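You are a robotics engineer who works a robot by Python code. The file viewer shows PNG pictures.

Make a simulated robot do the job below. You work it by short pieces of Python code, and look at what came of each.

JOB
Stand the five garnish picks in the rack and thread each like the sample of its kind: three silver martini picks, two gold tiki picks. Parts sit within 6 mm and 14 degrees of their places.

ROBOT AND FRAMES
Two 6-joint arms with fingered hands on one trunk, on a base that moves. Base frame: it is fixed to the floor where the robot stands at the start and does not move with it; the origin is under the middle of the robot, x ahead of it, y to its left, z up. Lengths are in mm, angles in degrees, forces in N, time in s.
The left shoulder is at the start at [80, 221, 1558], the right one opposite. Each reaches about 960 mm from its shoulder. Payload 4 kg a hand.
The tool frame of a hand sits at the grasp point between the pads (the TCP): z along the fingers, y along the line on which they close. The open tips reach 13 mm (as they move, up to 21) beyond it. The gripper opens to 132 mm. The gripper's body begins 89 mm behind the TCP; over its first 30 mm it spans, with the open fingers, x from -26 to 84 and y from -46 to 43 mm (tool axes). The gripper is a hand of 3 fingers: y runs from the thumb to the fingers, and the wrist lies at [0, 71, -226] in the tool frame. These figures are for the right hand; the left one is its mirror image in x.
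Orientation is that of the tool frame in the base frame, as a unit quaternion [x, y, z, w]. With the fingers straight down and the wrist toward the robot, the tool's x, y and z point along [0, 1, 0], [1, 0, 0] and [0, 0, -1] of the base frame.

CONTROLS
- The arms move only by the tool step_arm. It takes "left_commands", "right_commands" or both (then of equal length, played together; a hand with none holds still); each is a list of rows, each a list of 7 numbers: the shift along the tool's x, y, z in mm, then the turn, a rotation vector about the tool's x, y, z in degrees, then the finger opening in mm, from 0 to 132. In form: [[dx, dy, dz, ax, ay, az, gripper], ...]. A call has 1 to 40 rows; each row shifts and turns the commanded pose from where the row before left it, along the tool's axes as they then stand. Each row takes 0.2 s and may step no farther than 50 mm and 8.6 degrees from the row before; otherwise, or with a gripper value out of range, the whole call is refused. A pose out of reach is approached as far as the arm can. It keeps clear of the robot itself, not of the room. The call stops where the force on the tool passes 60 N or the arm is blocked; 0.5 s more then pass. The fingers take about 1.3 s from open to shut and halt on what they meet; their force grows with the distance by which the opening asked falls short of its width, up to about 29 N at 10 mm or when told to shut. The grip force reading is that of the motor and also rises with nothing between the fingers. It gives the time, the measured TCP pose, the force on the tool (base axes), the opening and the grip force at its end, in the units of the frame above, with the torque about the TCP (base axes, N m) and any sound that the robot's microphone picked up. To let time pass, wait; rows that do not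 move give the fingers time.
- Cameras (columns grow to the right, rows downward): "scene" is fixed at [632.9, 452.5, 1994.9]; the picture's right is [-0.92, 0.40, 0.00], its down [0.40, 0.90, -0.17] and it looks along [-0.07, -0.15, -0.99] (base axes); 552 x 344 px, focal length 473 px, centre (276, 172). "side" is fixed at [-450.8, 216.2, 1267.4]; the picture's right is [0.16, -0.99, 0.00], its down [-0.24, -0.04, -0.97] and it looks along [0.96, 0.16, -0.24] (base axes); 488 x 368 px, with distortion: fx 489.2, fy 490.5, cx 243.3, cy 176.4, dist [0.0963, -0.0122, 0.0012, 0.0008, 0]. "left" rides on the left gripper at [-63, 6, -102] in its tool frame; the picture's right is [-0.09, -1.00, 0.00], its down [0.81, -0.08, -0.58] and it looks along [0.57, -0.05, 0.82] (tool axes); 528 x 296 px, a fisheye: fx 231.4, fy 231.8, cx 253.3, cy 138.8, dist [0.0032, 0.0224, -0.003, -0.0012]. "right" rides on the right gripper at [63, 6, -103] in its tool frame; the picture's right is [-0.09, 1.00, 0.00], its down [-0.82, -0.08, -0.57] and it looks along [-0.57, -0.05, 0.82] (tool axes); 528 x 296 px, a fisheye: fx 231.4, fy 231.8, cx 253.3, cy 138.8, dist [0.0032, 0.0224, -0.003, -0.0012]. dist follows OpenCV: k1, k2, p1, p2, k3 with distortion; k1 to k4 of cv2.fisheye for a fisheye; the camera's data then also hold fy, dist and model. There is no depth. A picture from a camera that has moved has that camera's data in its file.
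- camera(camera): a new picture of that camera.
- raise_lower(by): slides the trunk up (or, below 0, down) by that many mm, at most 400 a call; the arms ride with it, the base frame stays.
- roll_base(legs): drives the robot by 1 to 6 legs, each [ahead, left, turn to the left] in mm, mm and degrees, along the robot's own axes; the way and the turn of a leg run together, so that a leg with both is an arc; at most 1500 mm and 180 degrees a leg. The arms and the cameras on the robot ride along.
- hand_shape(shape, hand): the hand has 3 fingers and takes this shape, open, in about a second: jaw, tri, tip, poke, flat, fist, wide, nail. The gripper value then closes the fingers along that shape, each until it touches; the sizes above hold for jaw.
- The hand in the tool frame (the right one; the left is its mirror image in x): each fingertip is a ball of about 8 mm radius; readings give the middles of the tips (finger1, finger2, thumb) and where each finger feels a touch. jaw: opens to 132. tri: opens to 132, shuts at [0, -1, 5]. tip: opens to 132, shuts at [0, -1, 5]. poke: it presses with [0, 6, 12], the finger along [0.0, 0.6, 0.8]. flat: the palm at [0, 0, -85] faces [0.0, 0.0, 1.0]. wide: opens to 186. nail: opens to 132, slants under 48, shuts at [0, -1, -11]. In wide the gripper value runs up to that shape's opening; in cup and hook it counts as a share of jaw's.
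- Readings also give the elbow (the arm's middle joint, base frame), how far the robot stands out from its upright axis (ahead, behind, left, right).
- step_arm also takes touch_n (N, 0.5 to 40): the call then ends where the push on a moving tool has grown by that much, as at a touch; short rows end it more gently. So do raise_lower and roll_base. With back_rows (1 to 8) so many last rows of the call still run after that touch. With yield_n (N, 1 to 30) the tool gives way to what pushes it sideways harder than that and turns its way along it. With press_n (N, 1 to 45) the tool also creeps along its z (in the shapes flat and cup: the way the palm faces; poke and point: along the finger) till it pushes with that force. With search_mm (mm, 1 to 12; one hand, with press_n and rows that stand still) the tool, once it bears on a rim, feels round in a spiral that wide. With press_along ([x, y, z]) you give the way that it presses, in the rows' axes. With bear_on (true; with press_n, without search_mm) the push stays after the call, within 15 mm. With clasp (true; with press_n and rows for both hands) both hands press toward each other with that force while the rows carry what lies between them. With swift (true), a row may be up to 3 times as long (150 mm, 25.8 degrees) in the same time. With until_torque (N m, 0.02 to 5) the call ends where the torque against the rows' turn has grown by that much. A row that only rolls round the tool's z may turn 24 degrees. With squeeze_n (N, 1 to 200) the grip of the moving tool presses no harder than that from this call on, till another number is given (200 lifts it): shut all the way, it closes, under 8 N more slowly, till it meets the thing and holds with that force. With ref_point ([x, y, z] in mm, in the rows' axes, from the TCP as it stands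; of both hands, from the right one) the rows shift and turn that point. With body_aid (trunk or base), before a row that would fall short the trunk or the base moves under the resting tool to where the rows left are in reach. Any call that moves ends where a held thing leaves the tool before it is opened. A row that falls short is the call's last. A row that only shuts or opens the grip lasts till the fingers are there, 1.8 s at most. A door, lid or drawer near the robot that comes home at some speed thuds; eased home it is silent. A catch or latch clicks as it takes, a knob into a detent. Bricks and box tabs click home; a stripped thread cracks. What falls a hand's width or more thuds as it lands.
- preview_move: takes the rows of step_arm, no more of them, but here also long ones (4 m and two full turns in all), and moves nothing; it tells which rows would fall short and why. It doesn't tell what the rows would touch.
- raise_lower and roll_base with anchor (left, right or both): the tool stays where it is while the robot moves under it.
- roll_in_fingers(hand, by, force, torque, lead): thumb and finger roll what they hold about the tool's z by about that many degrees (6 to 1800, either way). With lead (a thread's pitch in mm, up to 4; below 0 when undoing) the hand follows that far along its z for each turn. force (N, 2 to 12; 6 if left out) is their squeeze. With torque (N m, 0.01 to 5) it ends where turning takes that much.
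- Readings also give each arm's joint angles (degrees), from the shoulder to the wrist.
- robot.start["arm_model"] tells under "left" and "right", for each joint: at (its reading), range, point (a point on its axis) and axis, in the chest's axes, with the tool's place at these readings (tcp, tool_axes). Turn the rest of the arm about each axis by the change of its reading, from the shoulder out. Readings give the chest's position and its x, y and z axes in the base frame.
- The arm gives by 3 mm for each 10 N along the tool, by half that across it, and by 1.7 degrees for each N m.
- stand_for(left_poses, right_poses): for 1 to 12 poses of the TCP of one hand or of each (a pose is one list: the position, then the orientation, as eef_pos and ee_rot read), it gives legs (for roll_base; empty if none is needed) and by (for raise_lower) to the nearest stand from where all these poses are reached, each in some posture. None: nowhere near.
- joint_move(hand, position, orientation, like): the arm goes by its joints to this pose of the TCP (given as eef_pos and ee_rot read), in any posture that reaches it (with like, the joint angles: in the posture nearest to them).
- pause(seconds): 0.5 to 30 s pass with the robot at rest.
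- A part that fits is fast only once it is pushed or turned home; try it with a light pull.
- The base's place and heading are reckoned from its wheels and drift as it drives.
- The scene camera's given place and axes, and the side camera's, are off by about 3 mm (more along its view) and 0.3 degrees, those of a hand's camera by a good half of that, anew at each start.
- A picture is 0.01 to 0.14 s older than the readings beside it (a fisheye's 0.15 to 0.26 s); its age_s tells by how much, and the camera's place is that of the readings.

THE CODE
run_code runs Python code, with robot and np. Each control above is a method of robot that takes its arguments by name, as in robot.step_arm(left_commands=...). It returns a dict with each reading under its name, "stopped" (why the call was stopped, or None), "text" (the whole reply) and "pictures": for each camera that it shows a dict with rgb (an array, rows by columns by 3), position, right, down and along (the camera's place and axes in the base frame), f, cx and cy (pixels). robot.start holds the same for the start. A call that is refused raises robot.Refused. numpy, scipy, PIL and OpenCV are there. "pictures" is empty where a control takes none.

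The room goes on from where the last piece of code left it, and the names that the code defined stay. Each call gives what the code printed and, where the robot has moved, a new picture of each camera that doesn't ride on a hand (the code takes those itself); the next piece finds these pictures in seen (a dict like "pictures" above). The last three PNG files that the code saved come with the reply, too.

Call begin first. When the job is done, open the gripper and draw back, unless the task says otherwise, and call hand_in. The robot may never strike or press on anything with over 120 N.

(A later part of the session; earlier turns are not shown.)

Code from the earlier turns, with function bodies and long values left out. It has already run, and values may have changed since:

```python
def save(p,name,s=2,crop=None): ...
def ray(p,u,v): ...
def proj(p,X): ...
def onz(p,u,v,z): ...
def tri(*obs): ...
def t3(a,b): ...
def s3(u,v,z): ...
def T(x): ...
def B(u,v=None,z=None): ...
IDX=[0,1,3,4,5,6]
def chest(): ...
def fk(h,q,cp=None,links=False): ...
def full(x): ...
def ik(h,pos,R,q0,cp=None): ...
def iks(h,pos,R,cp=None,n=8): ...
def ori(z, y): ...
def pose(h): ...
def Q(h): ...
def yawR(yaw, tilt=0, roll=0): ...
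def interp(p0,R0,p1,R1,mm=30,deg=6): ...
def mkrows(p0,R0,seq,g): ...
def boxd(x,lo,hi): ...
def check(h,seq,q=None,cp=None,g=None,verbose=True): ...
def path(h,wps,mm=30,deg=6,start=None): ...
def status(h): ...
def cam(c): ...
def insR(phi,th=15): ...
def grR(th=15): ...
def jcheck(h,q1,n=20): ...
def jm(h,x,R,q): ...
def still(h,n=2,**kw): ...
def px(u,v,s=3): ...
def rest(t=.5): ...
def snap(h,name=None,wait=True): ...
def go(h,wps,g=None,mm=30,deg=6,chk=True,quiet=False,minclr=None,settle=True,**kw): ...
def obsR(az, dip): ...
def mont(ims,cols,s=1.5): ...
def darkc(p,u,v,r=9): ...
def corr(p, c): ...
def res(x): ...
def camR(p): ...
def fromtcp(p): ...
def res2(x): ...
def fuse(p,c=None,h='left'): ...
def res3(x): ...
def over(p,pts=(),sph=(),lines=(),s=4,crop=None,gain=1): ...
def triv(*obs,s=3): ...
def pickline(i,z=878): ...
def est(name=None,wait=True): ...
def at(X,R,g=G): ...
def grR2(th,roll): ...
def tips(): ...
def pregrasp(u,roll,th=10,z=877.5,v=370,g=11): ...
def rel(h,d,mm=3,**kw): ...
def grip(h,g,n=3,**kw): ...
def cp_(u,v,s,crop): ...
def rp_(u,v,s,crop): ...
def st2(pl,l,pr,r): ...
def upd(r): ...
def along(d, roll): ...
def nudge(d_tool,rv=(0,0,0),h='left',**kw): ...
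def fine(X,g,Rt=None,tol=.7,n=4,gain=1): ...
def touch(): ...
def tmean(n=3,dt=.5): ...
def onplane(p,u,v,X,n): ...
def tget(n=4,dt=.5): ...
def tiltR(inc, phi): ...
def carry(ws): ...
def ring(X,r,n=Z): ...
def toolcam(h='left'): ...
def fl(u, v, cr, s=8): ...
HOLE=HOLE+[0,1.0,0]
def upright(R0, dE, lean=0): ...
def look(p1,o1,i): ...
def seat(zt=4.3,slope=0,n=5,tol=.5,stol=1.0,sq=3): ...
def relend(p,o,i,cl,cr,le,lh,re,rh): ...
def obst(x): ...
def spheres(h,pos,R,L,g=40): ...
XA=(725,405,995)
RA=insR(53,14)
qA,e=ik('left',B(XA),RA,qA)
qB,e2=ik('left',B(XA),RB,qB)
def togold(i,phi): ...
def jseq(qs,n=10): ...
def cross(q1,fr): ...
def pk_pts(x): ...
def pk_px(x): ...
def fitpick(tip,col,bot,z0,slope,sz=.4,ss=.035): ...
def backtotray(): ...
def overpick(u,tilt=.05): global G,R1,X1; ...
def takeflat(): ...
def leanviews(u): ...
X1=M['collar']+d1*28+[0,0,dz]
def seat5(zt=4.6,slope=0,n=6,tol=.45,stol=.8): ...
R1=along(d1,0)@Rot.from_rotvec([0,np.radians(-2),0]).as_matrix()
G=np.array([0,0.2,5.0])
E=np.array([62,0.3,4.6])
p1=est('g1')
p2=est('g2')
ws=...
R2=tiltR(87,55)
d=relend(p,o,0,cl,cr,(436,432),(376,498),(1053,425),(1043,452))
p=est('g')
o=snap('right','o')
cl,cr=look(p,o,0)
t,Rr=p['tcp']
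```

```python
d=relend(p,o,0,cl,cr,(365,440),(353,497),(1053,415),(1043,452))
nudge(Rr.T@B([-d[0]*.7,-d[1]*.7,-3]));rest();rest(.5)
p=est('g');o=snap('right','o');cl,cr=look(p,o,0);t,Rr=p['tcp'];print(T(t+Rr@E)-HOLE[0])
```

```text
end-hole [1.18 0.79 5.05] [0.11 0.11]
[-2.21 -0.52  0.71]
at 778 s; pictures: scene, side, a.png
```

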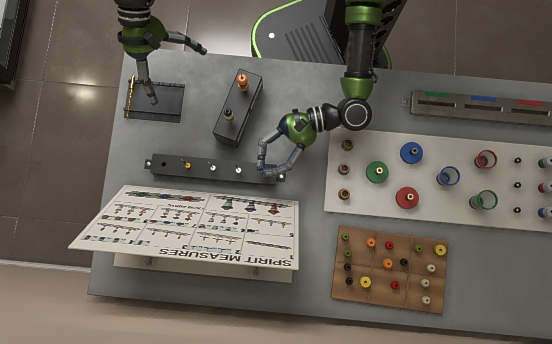

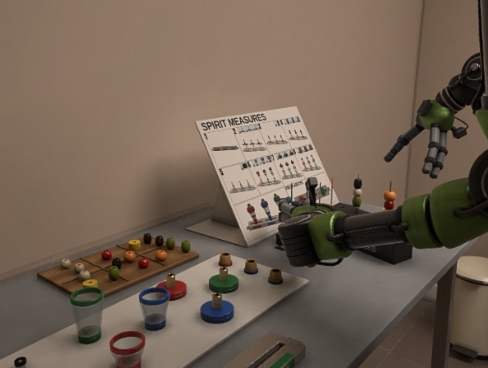

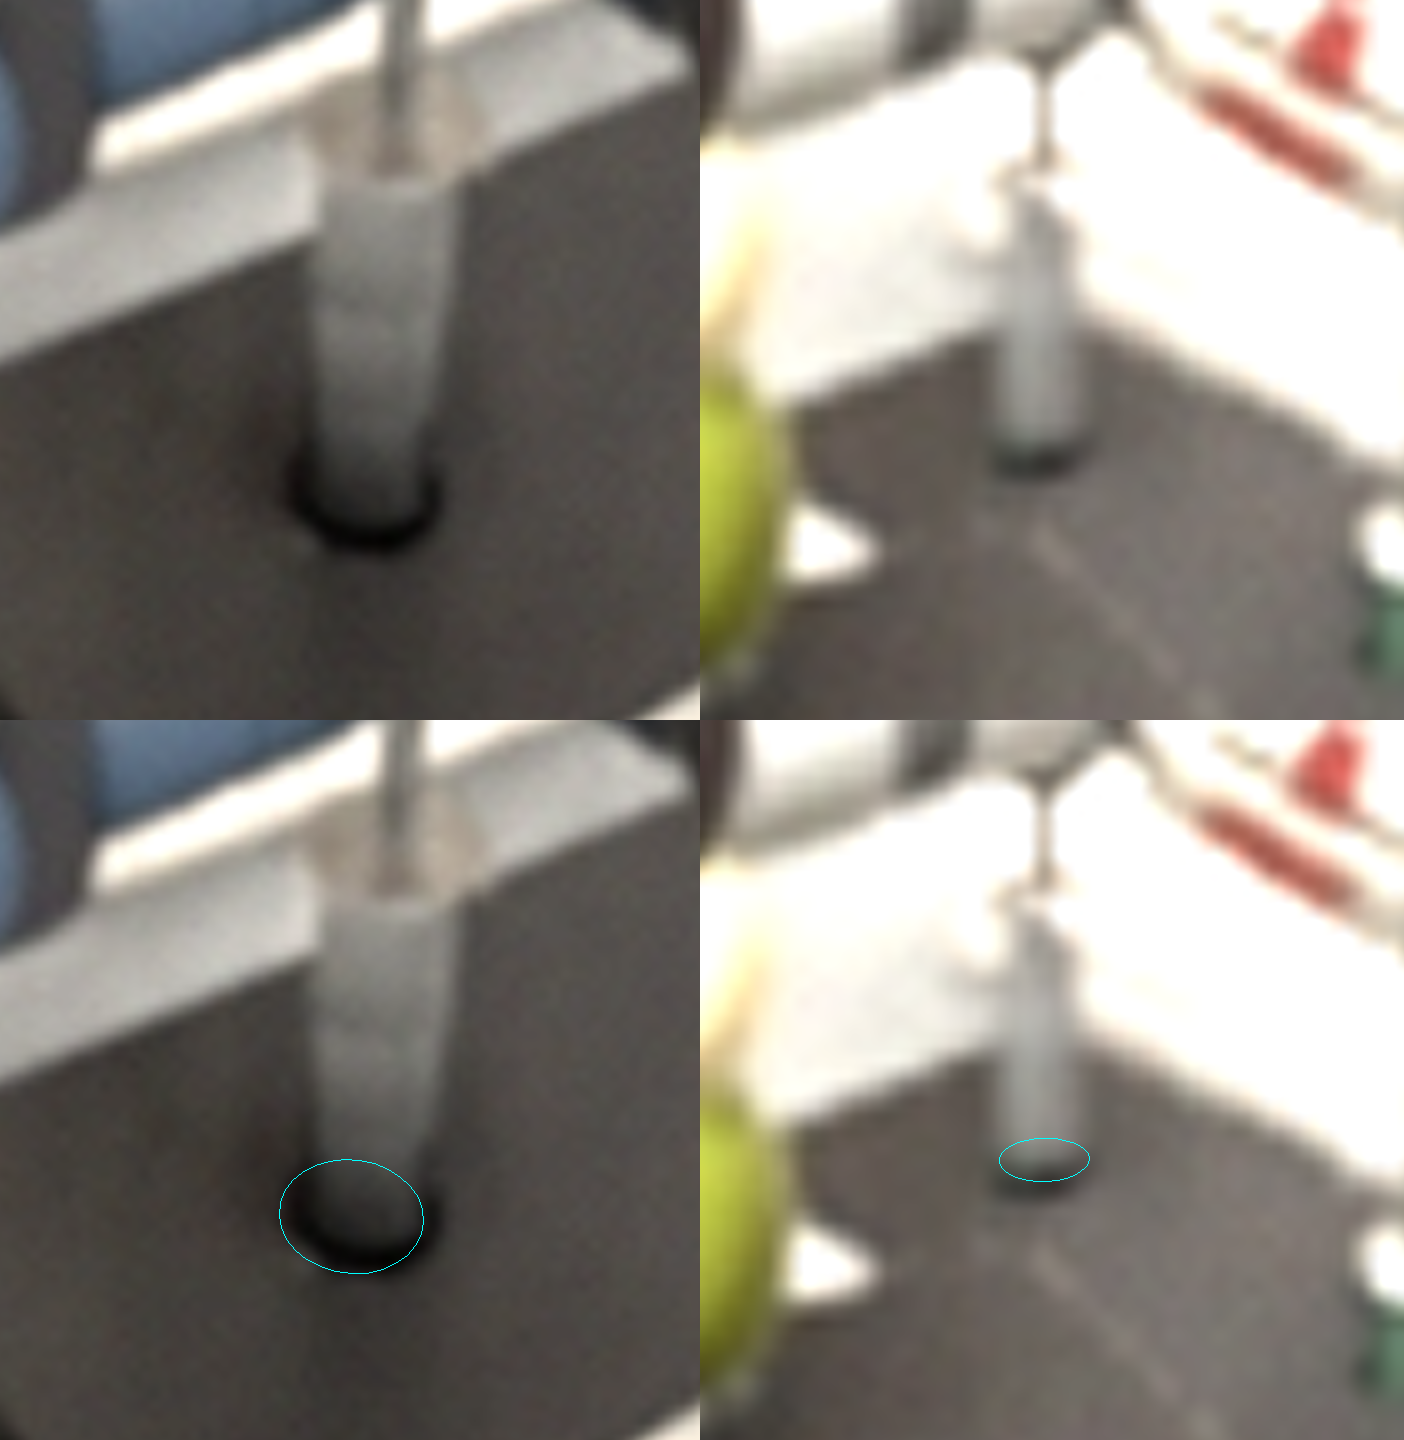

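```python
r=upd(robot.step_arm(left_commands=[[*(Rr.T@B([0,0,-1.9])),0,0,0,0]]*8,touch_n=1.5));print(r['stopped'])
p=est('g');o=snap('right','o');cl,cr=look(p,o,0);t,Rr=p['tcp'];print(T(t+Rr@E)-HOLE[0]);tmean(2);status('left')
```

```text
None
[ -2.44  -1.57 -13.89]
t 782.4 touch [[-11.4, 0.4, 4.6], [10.2, 0.8, 4.7], [-0.3, -2.5, 4.1]] tips [[-11.9, 7.3, 4.7], [12.1, 7.2, 5.3], [0.2, -8.5, 3.7]] gf 5.0
left T [379.69 523.71 933.5 ] z [0.579, 0.814, -0.049] y [-0.815, 0.579, -0.0] F [-0.31 -0.06 -0.8 ] w 0.3 gf 5.0 q [ 62. -17.  84.  93. -77. -22.] t 782.4
at 782 s; pictures: scene, side, a.png
```

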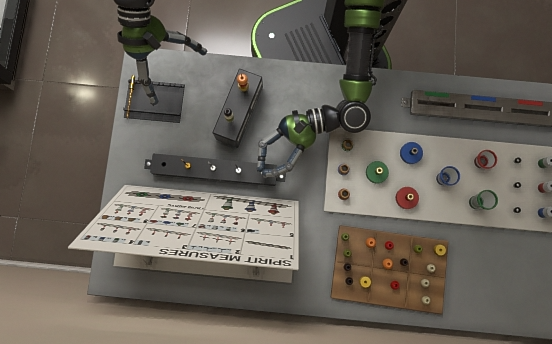

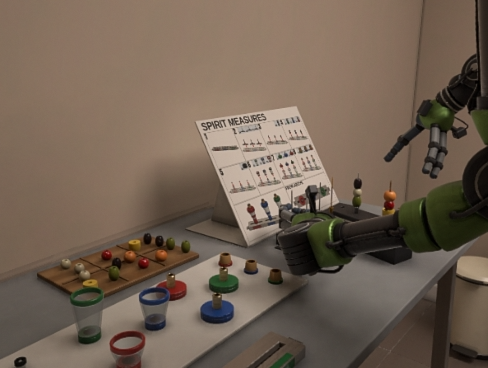

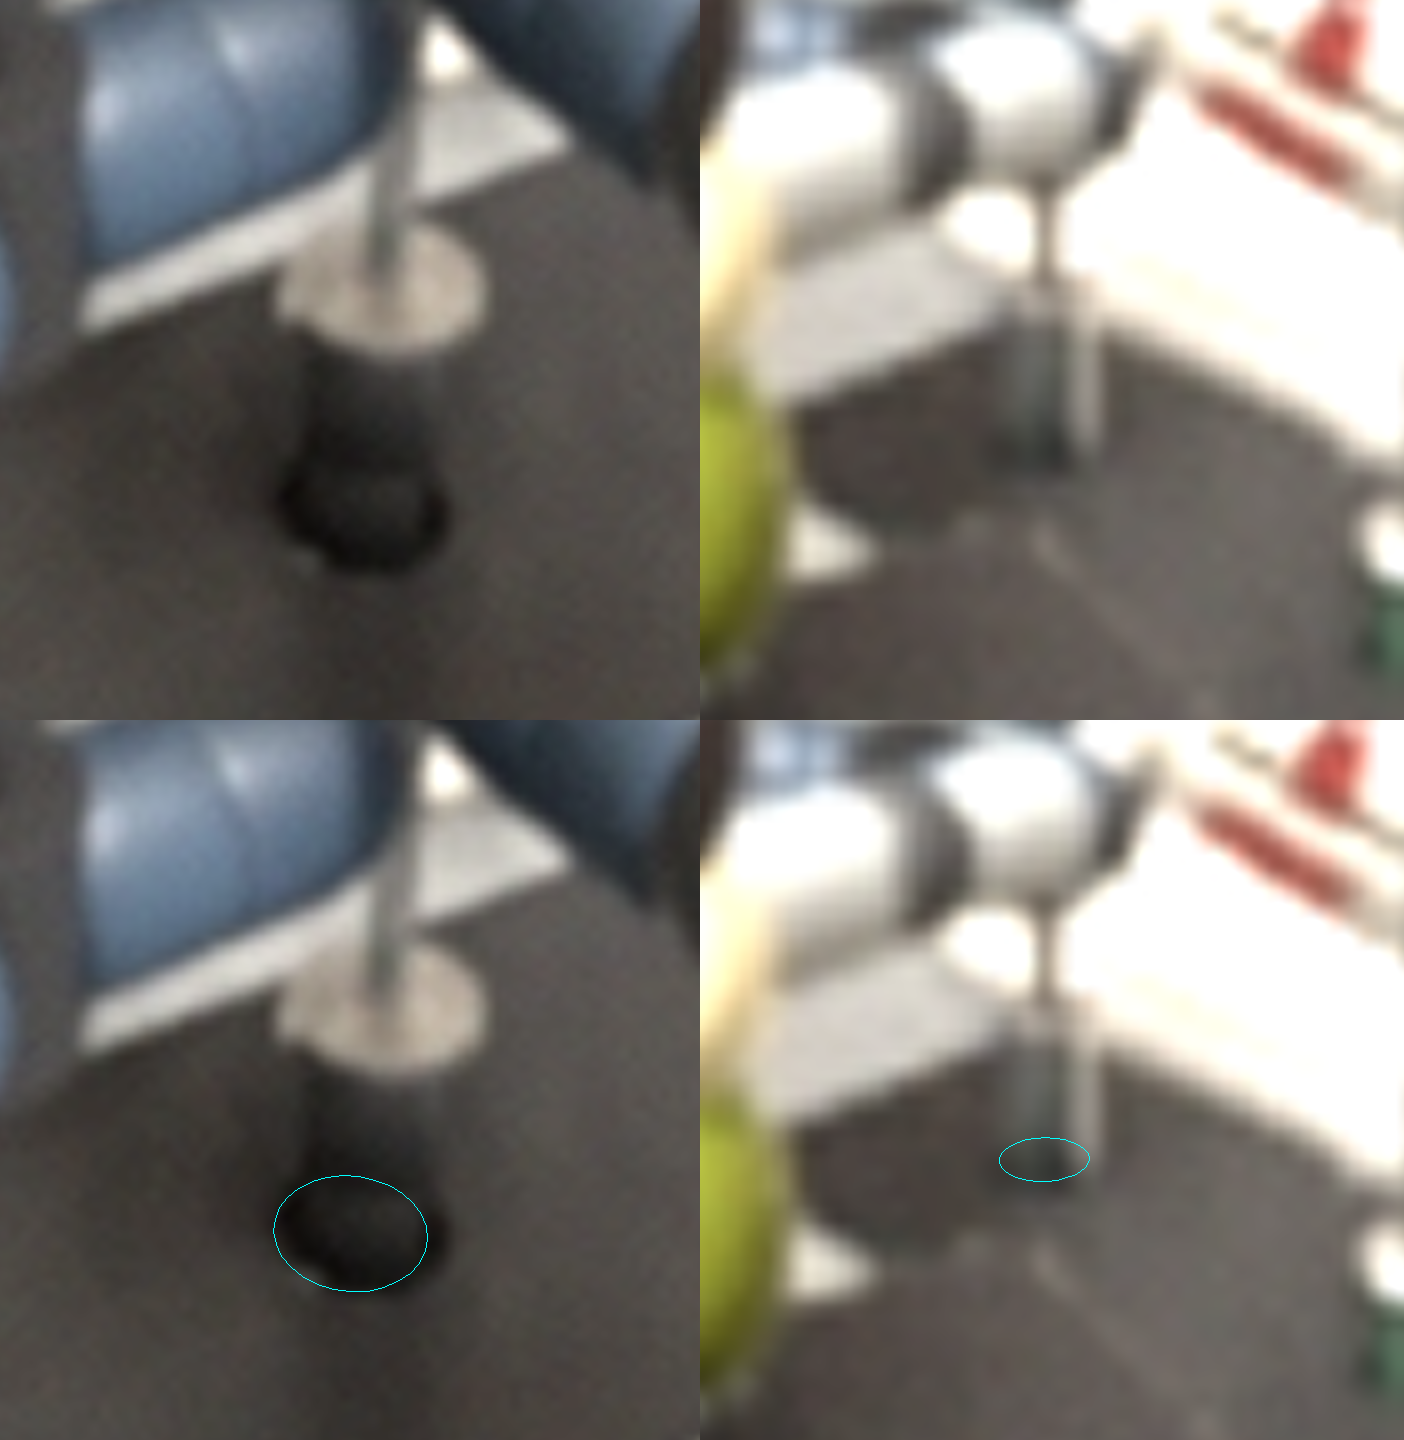

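```python
grip('left',6,3);rest();grip('left',24,3)
p=est('g');o=snap('right','o')
save(np.hstack([over(p,s=4,crop=(170,0,340,230),gain=1.6),over(o,s=8,crop=(160,75,275,190),gain=1.6)[::-1,::-1]]),'b.png',1)
r=upd(robot.step_arm(left_commands=[[-4,0,-5,0,0,0,24]]*3+[[-12,0,-3,0,0,0,24]]*4));print(r['stopped']);rest()
FILLED=[0,1,2,3]
go('right',[((760,230,1060),obsR(135,58)),((860,240,1020),obsR(135,55))],minclr=10)
go('left',[((368,508,1045),tiltR(86,45)),((470,530,1045),tiltR(85,20)),((610,545,1045),tiltR(70,22)),((700,470,1020),tiltR(60,40))],minclr=10)
p=overpick(728.3)
```

```text
None
right T [ 859.34  237.23 1018.8 ] z [-0.401, 0.403, -0.823] y [-0.71, -0.704, 0.001] F [-0.89  0.99  0.5 ] w 132.0 gf 0.0 q [  -5.   35.   63. -142.   63.   -5.] t 792.5
left T [ 700.44  470.25 1021.9 ] z [0.663, 0.558, -0.499] y [-0.644, 0.765, 0.001] F [0.2  0.68 0.3 ] w 23.6 gf 0.0 q [  9.   2.  99.  51. -53.  54.] t 797.1
left T [727.57 373.16 915.1 ] z [0.002, 0.05, -0.999] y [-1.0, 0.0, -0.002] F [-0.51  0.52 -0.2 ] w 12.3 gf 0.1 q [ -5.  19.  77.  15. -59. 151.] t 801.3
 err [ 0.63 -1.17 -0.13] [ 0.07 -0.02 -0.01]
 err [-0.94  0.57  0.17] [ 0.03 -0.05 -0.04]
12.3
at 806 s; pictures: scene, side, b.png, a.png
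```

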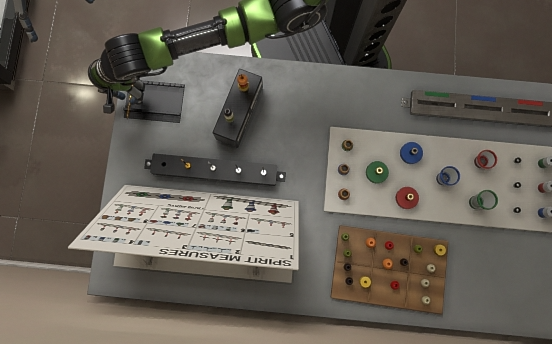

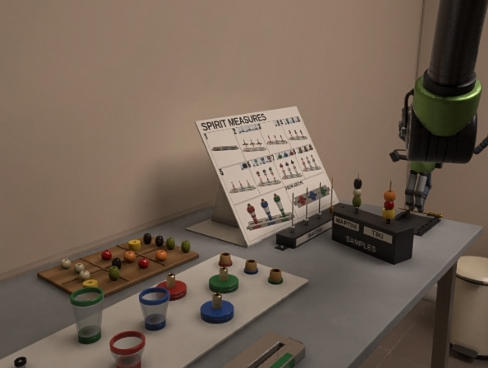

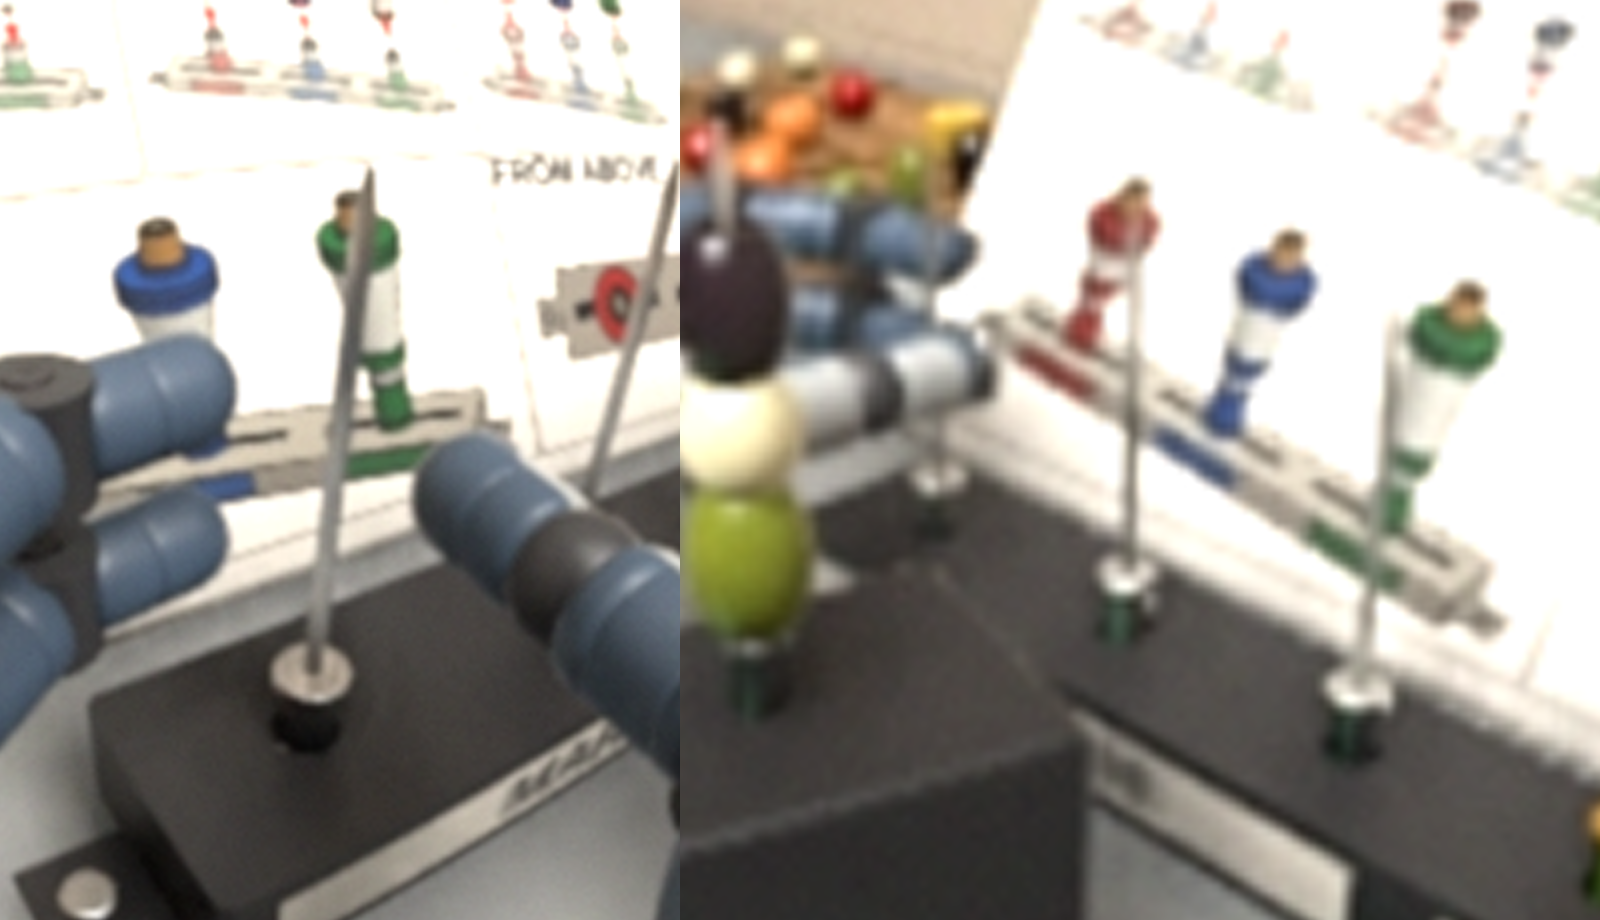

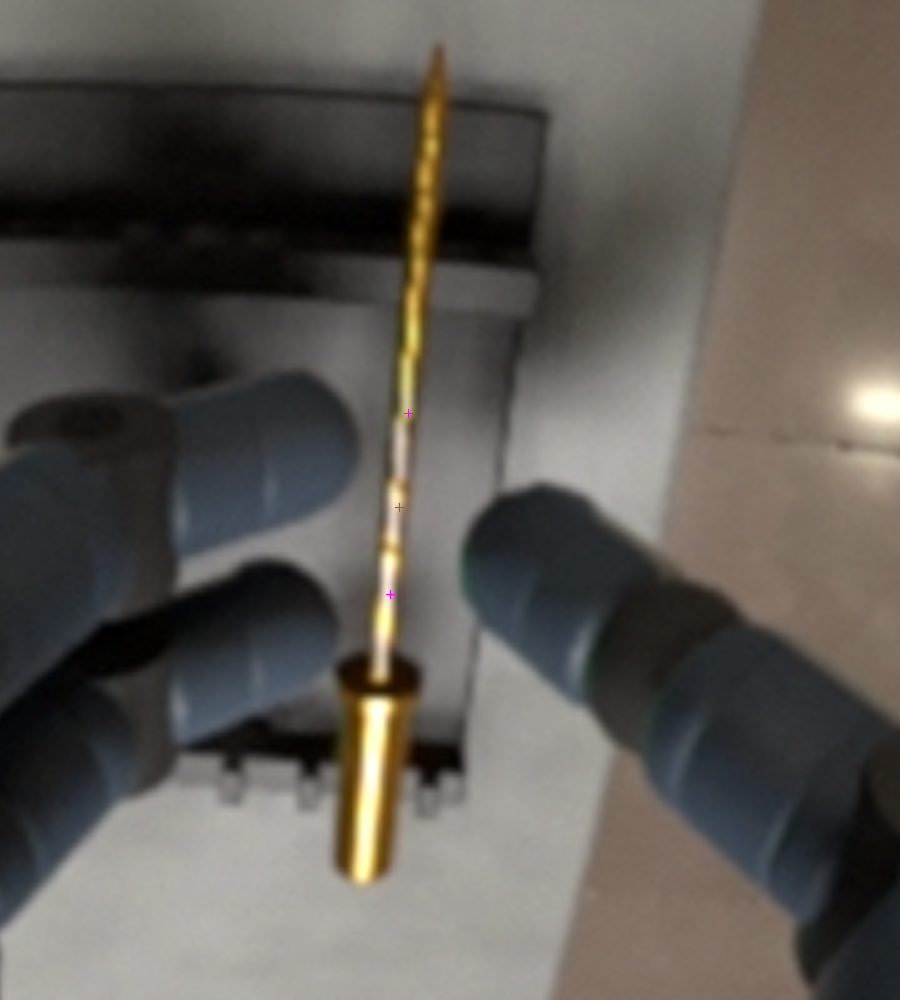

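```python
go('left',[(at(X1+[0,0,-.5],R1,G),R1)],mm=3,quiet=True,touch_n=3);p0=est('g');t,Rr=p0['tcp'];print(Rr.T@(B(X1)-t));touch()
grip('left',6,2,squeeze_n=3)
a=seat5(zt=4.75,slope=0)
print(a)
p1=est('g1');status('left')
if a is not None:
    rel('left',(0,0,4),mm=1);tmean(4);tmean(4);tmean(4)
p2=est('g2');save(np.hstack([over(q,s=5,crop=(200,10,300,220),gain=1.4) for q in(p0,p1,p2)]),'a.png',1)
```

```text
[-1.64  1.32  2.84]
t 808.4 w 12.3 gf 0.0 tips [[-12.4, 13.9, 5.9], [11.9, 14.3, 4.7], [-0.6, -15.1, 4.8]] touch None
z 3.34 slope -1.08 [[-11.0, 1.0, 4.0], [11.9, 1.0, 2.9], [0.1, -2.1, 3.2]]
z 4.12 slope 0.02 [[-11.1, 1.2, 4.0], [12.0, 0.9, 4.0], [0.3, -0.9, 4.2]]
z 5.03 slope -0.10 [[-12.2, 1.8, 5.1], [11.1, 1.1, 5.0], [-0.4, -0.9, 5.0]]
[[-12.22   1.82   5.08]
 [ 11.08   1.1    4.98]
 [ -0.42  -0.94   5.02]]
left T [729.38 370.2  881.65] z [0.001, 0.027, -1.0] y [-1.0, 0.002, -0.001] F [ 0.09 -0.98 -0.7 ] w 0.0 gf 5.1 q [ -5.  20.  71.  18. -54. 149.] t 828.8
t 832.5 touch [[-11.6, 2.0, 4.7], [11.1, 1.0, 5.0], [0.3, -0.7, 5.0]] tips [[-12.8, 8.5, 6.0], [12.5, 7.6, 4.6], [0.1, -7.8, 3.7]] gf 5.6
t 834.5 touch [[-11.7, 1.6, 5.0], [11.0, 0.8, 5.5], [0.1, -1.5, 5.5]] tips [[-12.6, 7.0, 5.0], [11.9, 7.7, 7.2], [0.1, -7.8, 3.7]] gf 4.7
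t 836.5 touch [[-12.0, 0.8, 4.6], [11.4, 0.8, 4.6], [-0.3, -2.2, 4.9]] tips [[-12.6, 7.0, 5.0], [11.9, 7.7, 7.2], [0.1, -7.8, 3.7]] gf 4.8
at 837 s; pictures: scene, side, a.png
```

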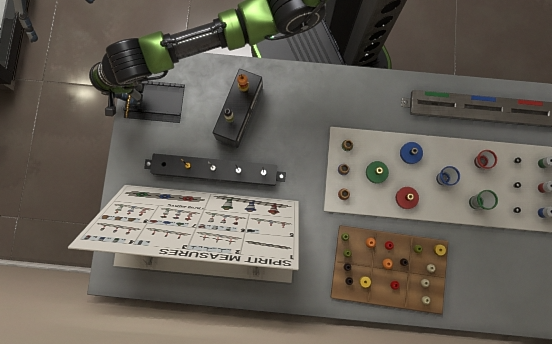

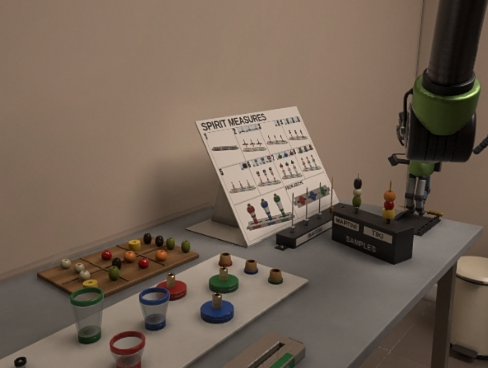

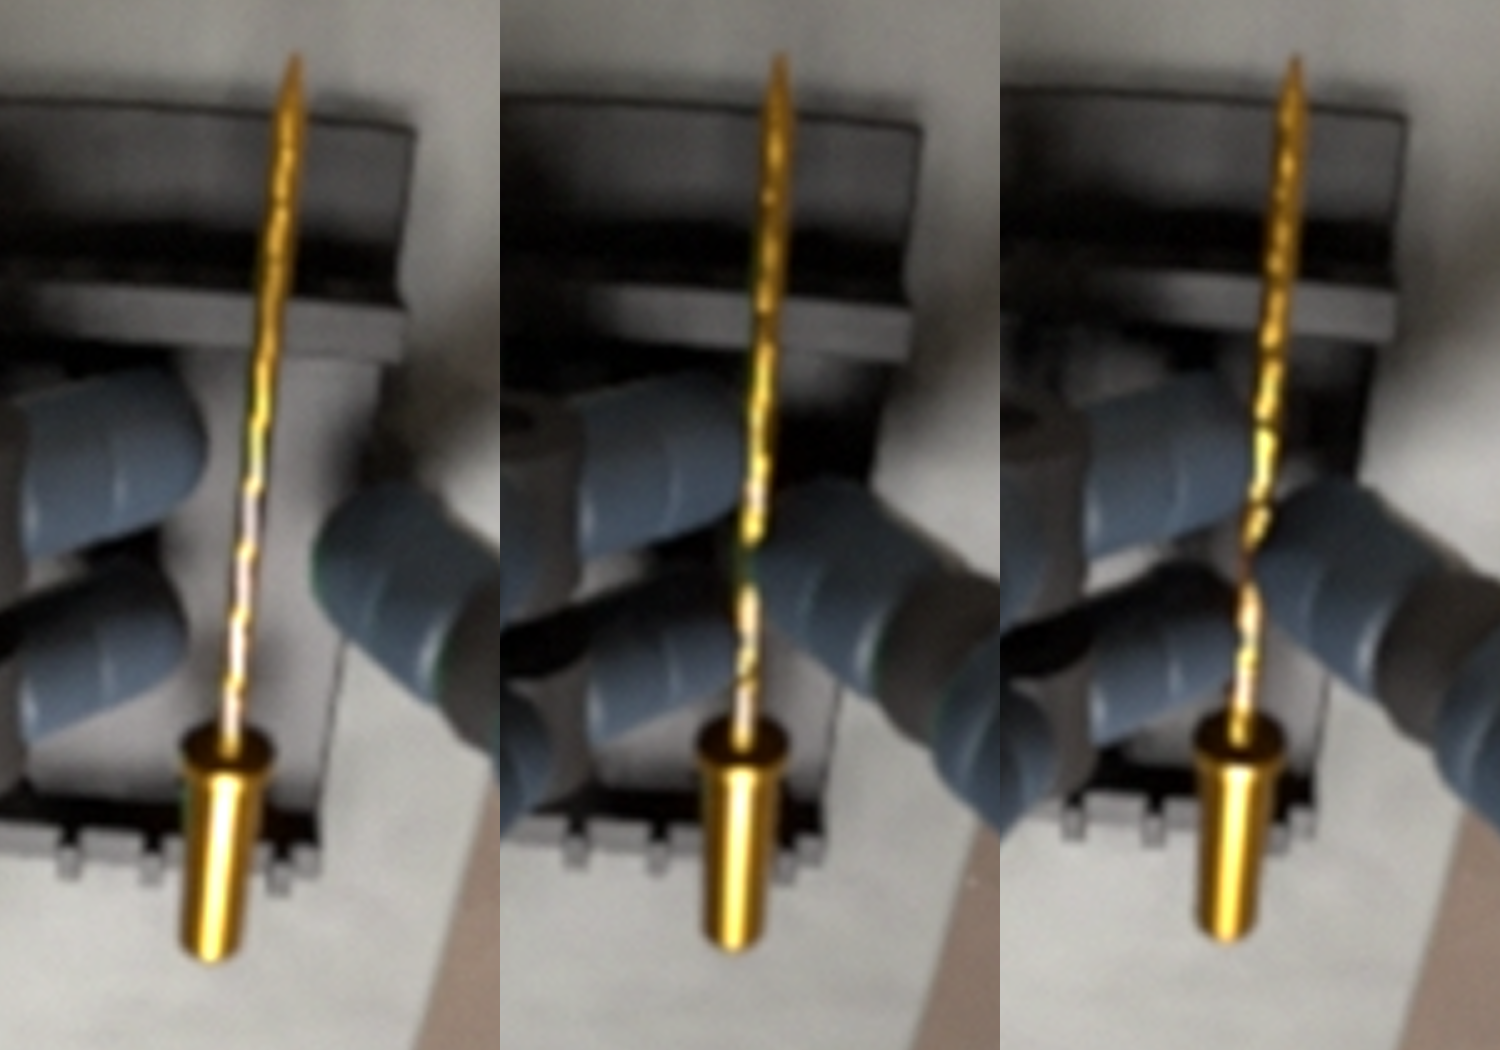

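```python
rel('left',(0,0,10),mm=2);tmean(3);rel('left',(0,0,20),mm=4);tmean(3)
ws=[((700,372,935),insR(85,78)),((690,375,960),insR(72,62)),((700,390,980),insR(55,38)),(XA,RA)]
print(XA,qA,qB)
e,best,qe=check('left',path('left',ws))
q1=ik('left',B(XA),insR(72,8),qB)[0];print(q1)
for phi in(88,92,96,100,104):
  for dip in (2,4):
    R=insR(phi,dip);X=at(HOLE[4]+[0,0,-12],R,np.array([60,0,4.6]))
    e,best,q=check('left',path('left',[((680,460,975),insR(88,8)),(X+[0,0,40],R),(X,R)],start=fk('left',q1)),q=q1,verbose=False)
    print(phi,dip,X,round(e,1),{k:int(v) for k,v in best.items() if v<30},q[IDX].round(0))
```

```text
t 840.6 touch [[-12.0, 0.5, 5.1], [10.8, 1.0, 4.9], [-0.1, -2.4, 5.1]] tips [[-12.6, 7.0, 5.0], [11.9, 7.7, 7.2], [0.1, -7.8, 3.7]] gf 5.0
t 844.3 touch [[-11.9, 1.2, 5.2], [10.9, -0.1, 5.4], [0.2, -2.1, 4.9]] tips [[-12.6, 7.0, 5.0], [12.4, 6.7, 4.7], [-0.2, -9.0, 3.9]] gf 4.5
(725, 405, 995) [-9.63 -2.22  0.   88.41 45.43 -9.84 52.85] [-18.32   2.53   0.    79.17  83.89  17.15  13.51]
ikerr 0.0 {'table': 49, 'wall': 399, 'sign': 195, 'box': 90, 'smp': 42, 'mat': 250, 'picks': 150, 'tray': 27, 'rack': 123} 
 qend [-10.  -2.  89.  44. -10.  54.] min [-10.  -3.  82.   8. -61.  54.] max [ -5.  17. 100.  44. -10. 149.] maxstep 19.0
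[-20.24   4.19   0.    77.44  85.93  22.99  12.25]
88 2 [622.42 525.01 932.63] 0.0 {'table': 27, 'box': 10, 'smp': 12, 'picks': 19, 'tray': 12, 'rack': 25} [-6.  7. 58. 50. 33. 47.]
88 4 [622.5  527.11 932.68] 0.0 {'box': 15, 'smp': 10, 'picks': 19, 'tray': 17, 'rack': 26} [-6.  6. 61. 54. 31. 45.]
92 2 [622.6  525.01 932.63] 0.0 {'table': 27, 'box': 20, 'smp': 24, 'picks': 20, 'tray': 12, 'rack': 25} [-8.  9. 55. 56. 38. 43.]
92 4 [622.52 527.11 932.68] 0.0 {'box': 24, 'smp': 22, 'picks': 19, 'tray': 17, 'rack': 26} [-7.  9. 58. 59. 36. 40.]
96 2 [622.77 525.02 932.63] 0.0 {'table': 27, 'picks': 22, 'tray': 12, 'rack': 25} [-9. 12. 52. 60. 43. 40.]
96 4 [622.55 527.11 932.68] 0.0 {'picks': 21, 'tray': 17, 'rack': 26} [-9. 11. 54. 64. 40. 38.]
100 2 [622.94 525.05 932.63] 0.0 {'table': 27, 'picks': 23, 'tray': 8, 'rack': 25} [-10.  15.  47.  64.  47.  39.]
100 4 [622.58 527.11 932.68] 0.0 {'picks': 22, 'tray': 15, 'rack': 26} [-10.  14.  50.  67.  45.  37.]
104 2 [623.12 525.08 932.63] 0.0 {'table': 27, 'picks': 25, 'tray': 8, 'rack': 25} [-11.  19.  42.  66.  52.  39.]
104 4 [622.61 527.12 932.68] 0.0 {'picks': 24, 'tray': 15, 'rack': 26} [-11.  17.  45.  69.  50.  36.]
at 844 s; pictures: scene, side
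```

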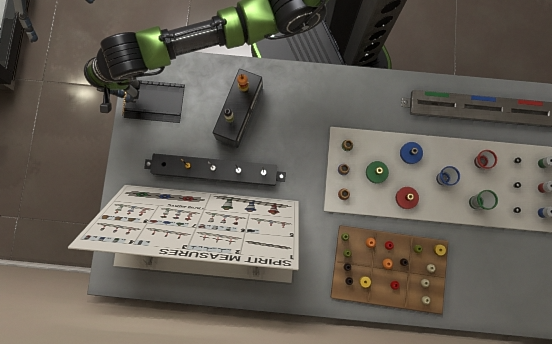

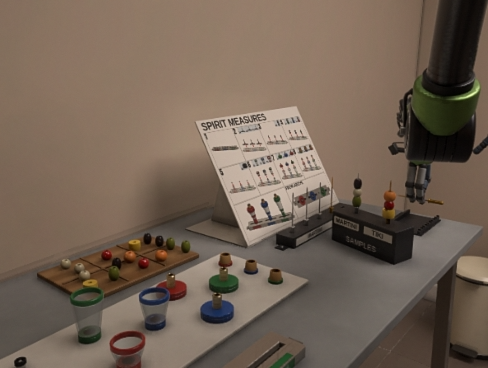

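```python
carry(ws)
q1=ik('left',B(XA),insR(72,8),qB)[0]; cross(q1,[.05,.13,.24,.40,.54,.66,.77,.87,.95,1]);tmean(2)
E=np.array([60,0.3,4.8]);R2=insR(94,4)
carry([((680,460,978),insR(88,8)),(at(HOLE[4]+[0,0,25],R2,E),R2)])
go('right',[((770,330,1020),obsR(148,60))],minclr=10)
go('left',[(at(HOLE[4]+[0,0,6],R2,E),R2)],mm=5,quiet=True);tmean(3)
p=est('g');o=snap('right','o');cl,cr=look(p,o,4);print(cl,cr);t,Rr=p['tcp'];print(T(t+Rr@E)-HOLE[4])
save(o['rgb'][::-1,::-1],'b.png',2)
```

```text
[699.32 371.15 936.5 ] [4.6 5.6 5.1]
[690.16 375.12 959.9 ] [4.5 5.  5.2]
[699.25 389.28 979.  ] [5.2 4.6 5.5]
[726.11 404.34 995.2 ] [4.5 5.7 5.6]
None
left T [726.85 406.12 993.3 ] z [0.305, 0.941, -0.144] y [-0.951, 0.309, 0.005] F [-0.39 -0.33 -0.5 ] w 0.0 gf 4.7 q [-20.   4.  78.  86.  23.  12.] t 862.6
t 863.6 touch [[-11.5, 0.2, 4.9], [12.0, 1.5, 5.1], [-0.1, -1.4, 5.2]] tips [[-12.3, 7.1, 5.2], [12.0, 6.4, 6.8], [0.4, -8.3, 4.4]] gf 4.9
[679.64 459.1  977.2 ] [4.9 5.1 4.9]
[623.06 527.81 969.5 ] [4.7 5.2 5.2]
right T [ 772.63  330.08 1023.4 ] z [-0.423, 0.274, -0.864] y [-0.533, -0.846, -0.008] F [-0.05  0.09 -0.5 ] w 132.0 gf 0.0 q [ -17.   38.   59. -145.   62.   -7.] t 872.6
t 875.8 touch [[-12.1, 1.0, 5.1], [11.1, 1.3, 5.1], [-0.1, -2.1, 5.0]] tips [[-11.6, 7.3, 6.0], [12.0, 6.4, 6.8], [0.4, -8.3, 4.4]] gf 4.9
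(207, 151, 277, 223) (187, 105, 231, 150)
[-0.37 -0.5   6.35]
at 877 s; pictures: scene, side, a.png, b.png
```

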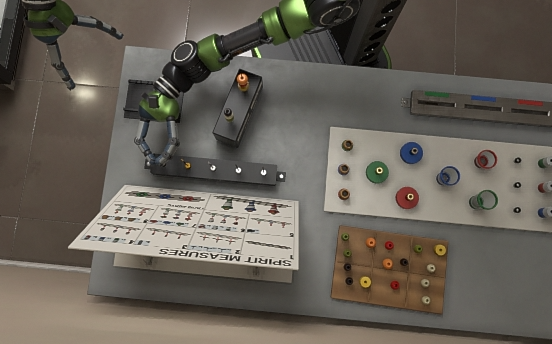

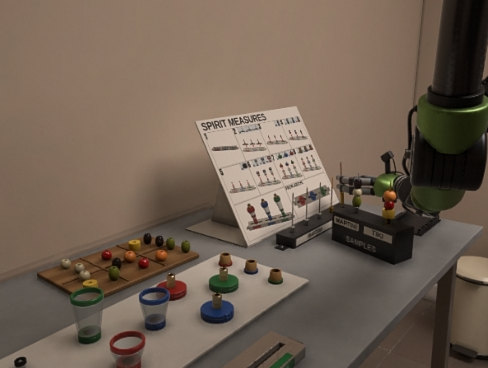

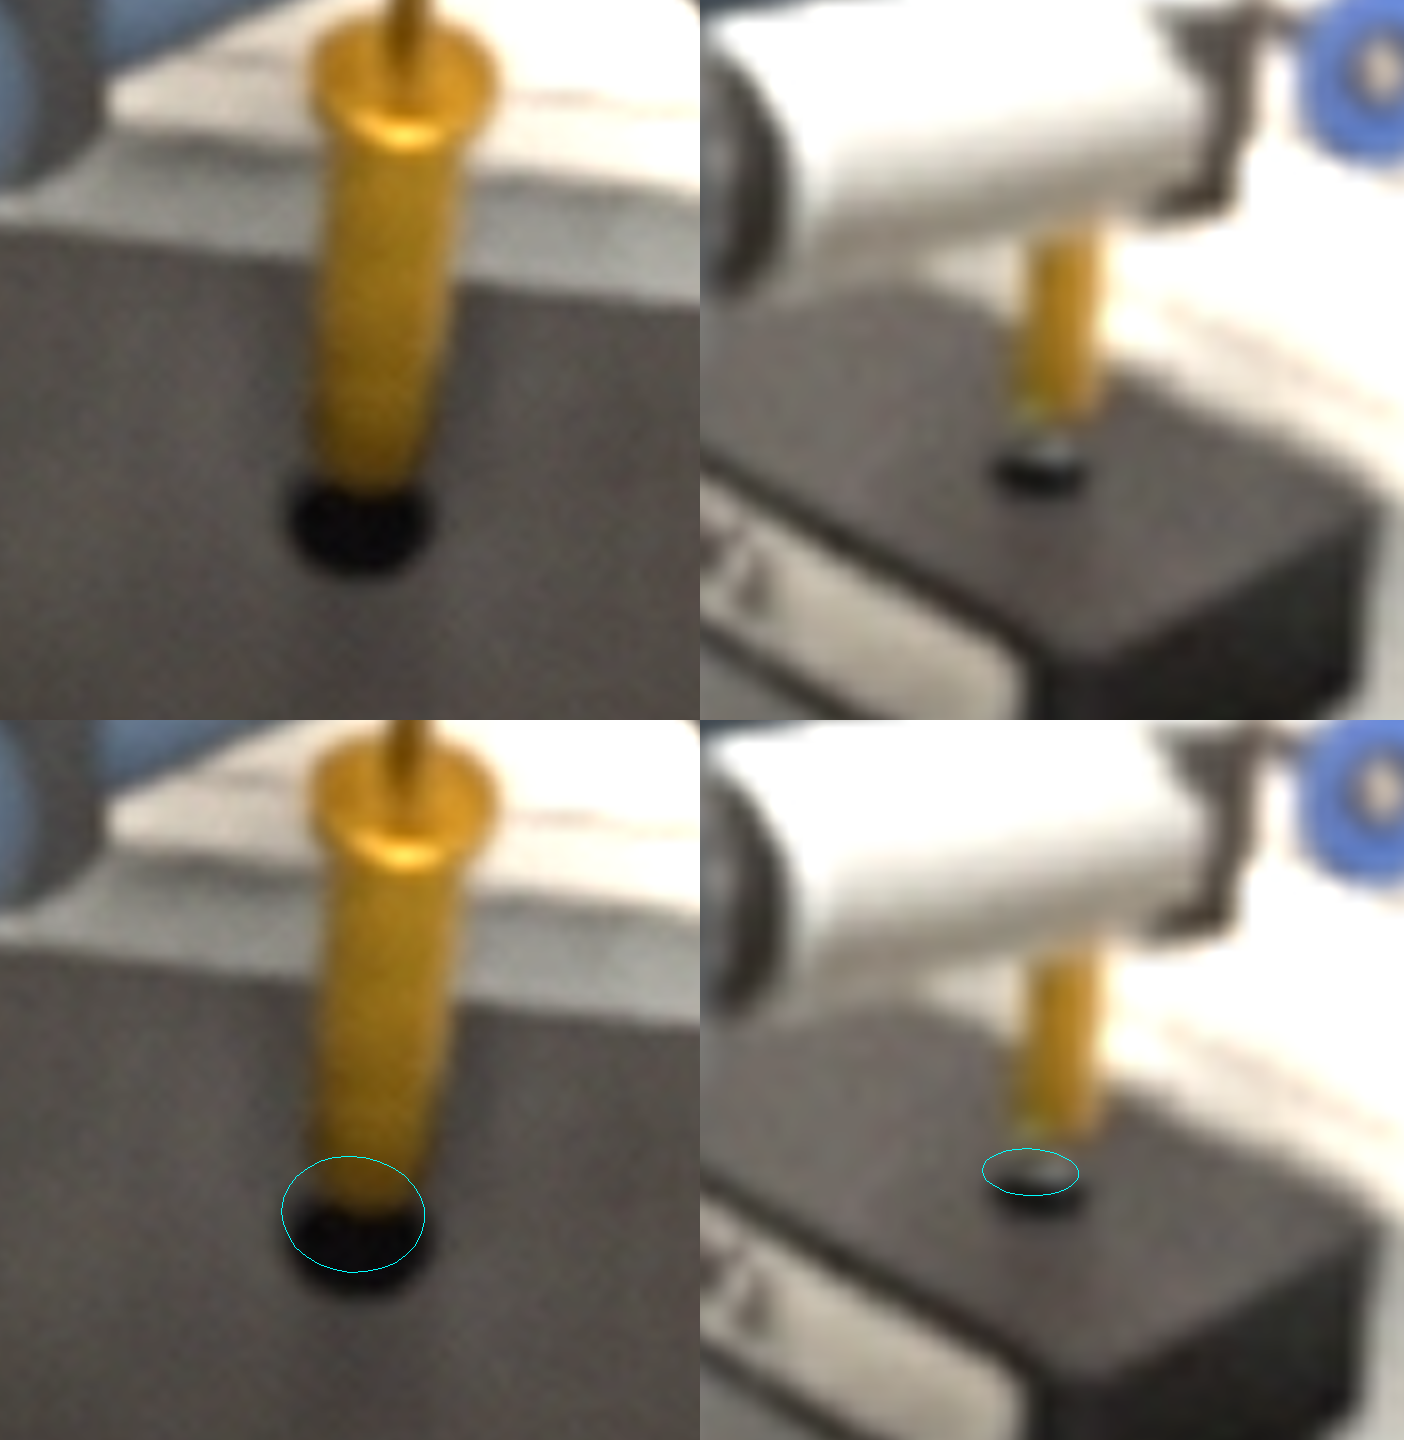

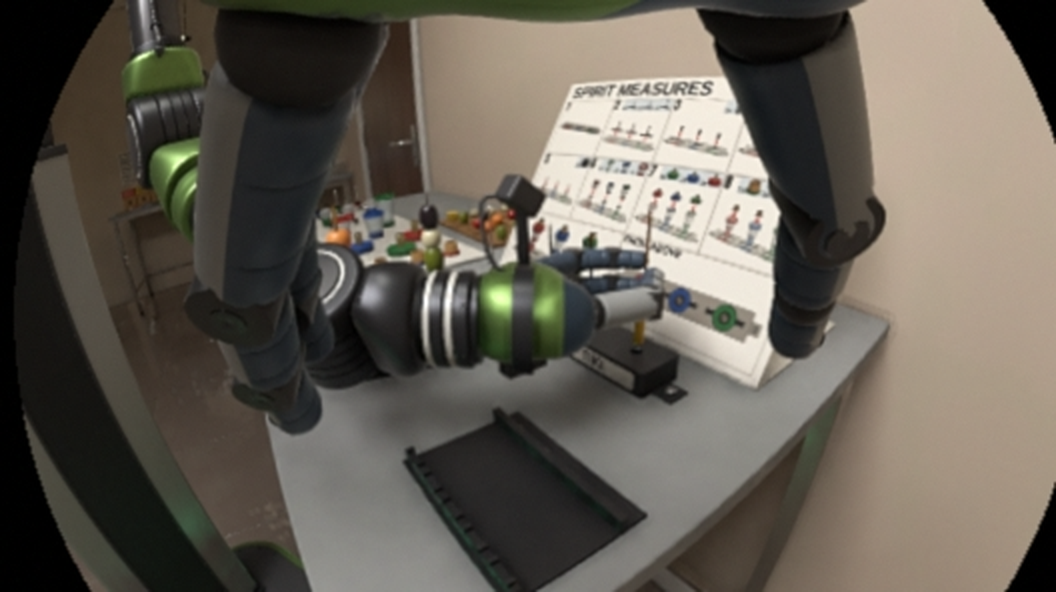

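```python
d=relend(p,o,4,cl,cr,(368,446),(360,517),(1052,408),(1040,468))
nudge(Rr.T@B([-d[0]*.8,-d[1]*.8,-3.5]));rest();rest(.5)
p=est('g');o=snap('right','o');cl,cr=look(p,o,4);t,Rr=p['tcp'];print(T(t+Rr@E)-HOLE[4])
```

```text
end-hole [0.05 1.4  6.83] [0.01 0.01]
[-0.25 -0.34  4.45]
at 880 s; pictures: scene, side, a.png
```

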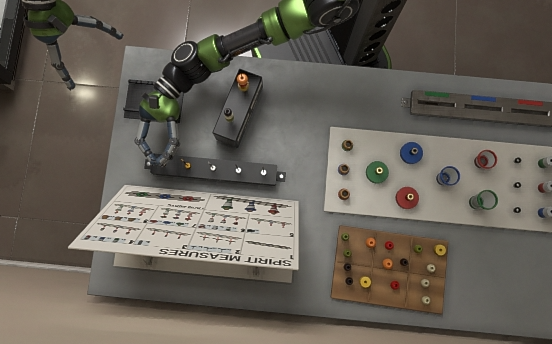

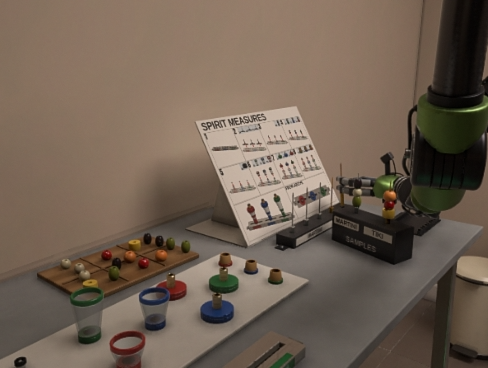

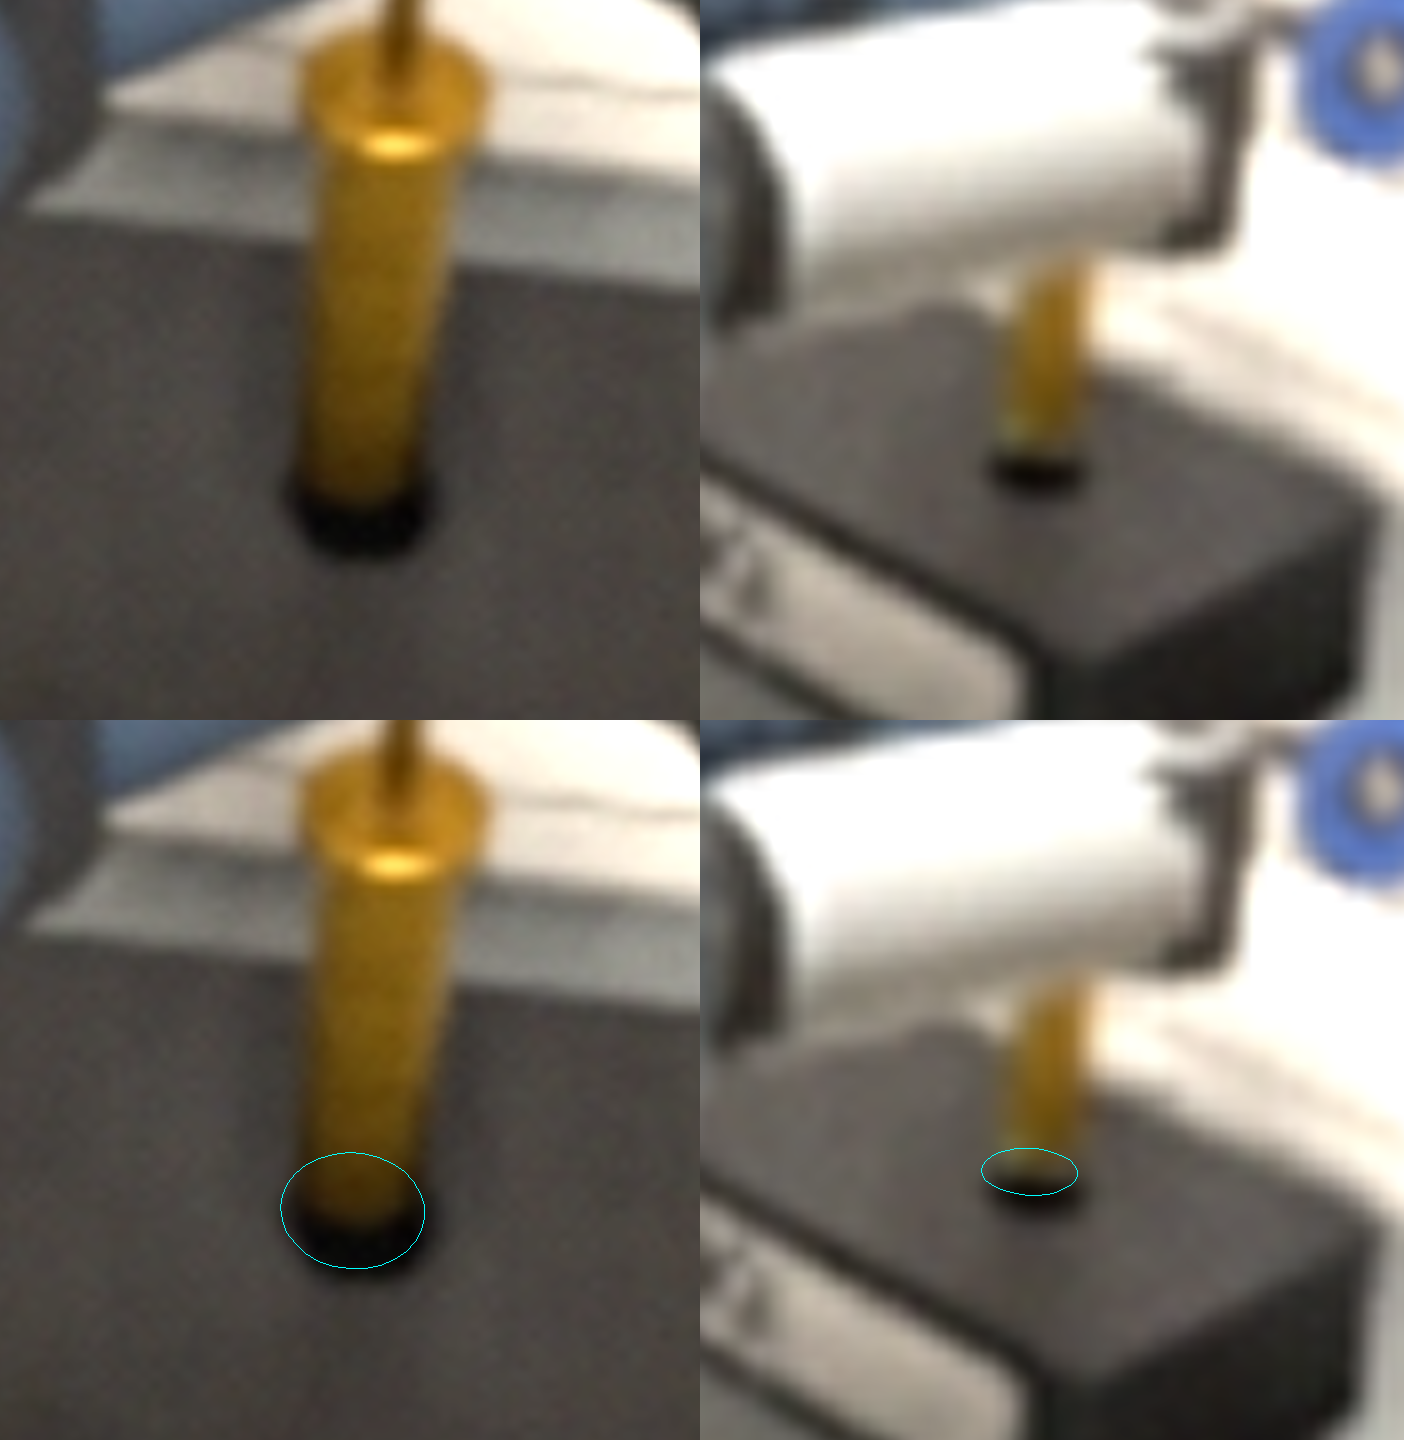

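```python
r=upd(robot.step_arm(left_commands=[[*(Rr.T@B([0,0,-1.9])),0,0,0,0]]*8,touch_n=1.5));print(r['stopped'])
p=est('g');o=snap('right','o');cl,cr=look(p,o,4);t,Rr=p['tcp'];print(T(t+Rr@E)-HOLE[4]);tmean(2);status('left');save(o['rgb'][::-1,::-1],'b.png',2)
```

```text
None
[  0.5   -2.32 -10.78]
t 883.6 touch [[-11.0, 1.0, 4.8], [12.0, 0.6, 5.4], [0.0, -1.6, 4.2]] tips [[-11.9, 6.9, 5.0], [11.8, 8.2, 5.9], [0.4, -8.3, 4.4]] gf 5.2
left T [623.06 524.49 933.4 ] z [-0.068, 0.995, -0.074] y [-0.998, -0.068, 0.005] F [0.49 0.15 0.1 ] w 0.0 gf 5.2 q [-8.  9. 58. 63. 38. 37.] t 883.6
at 884 s; pictures: scene, side, a.png, b.png
```

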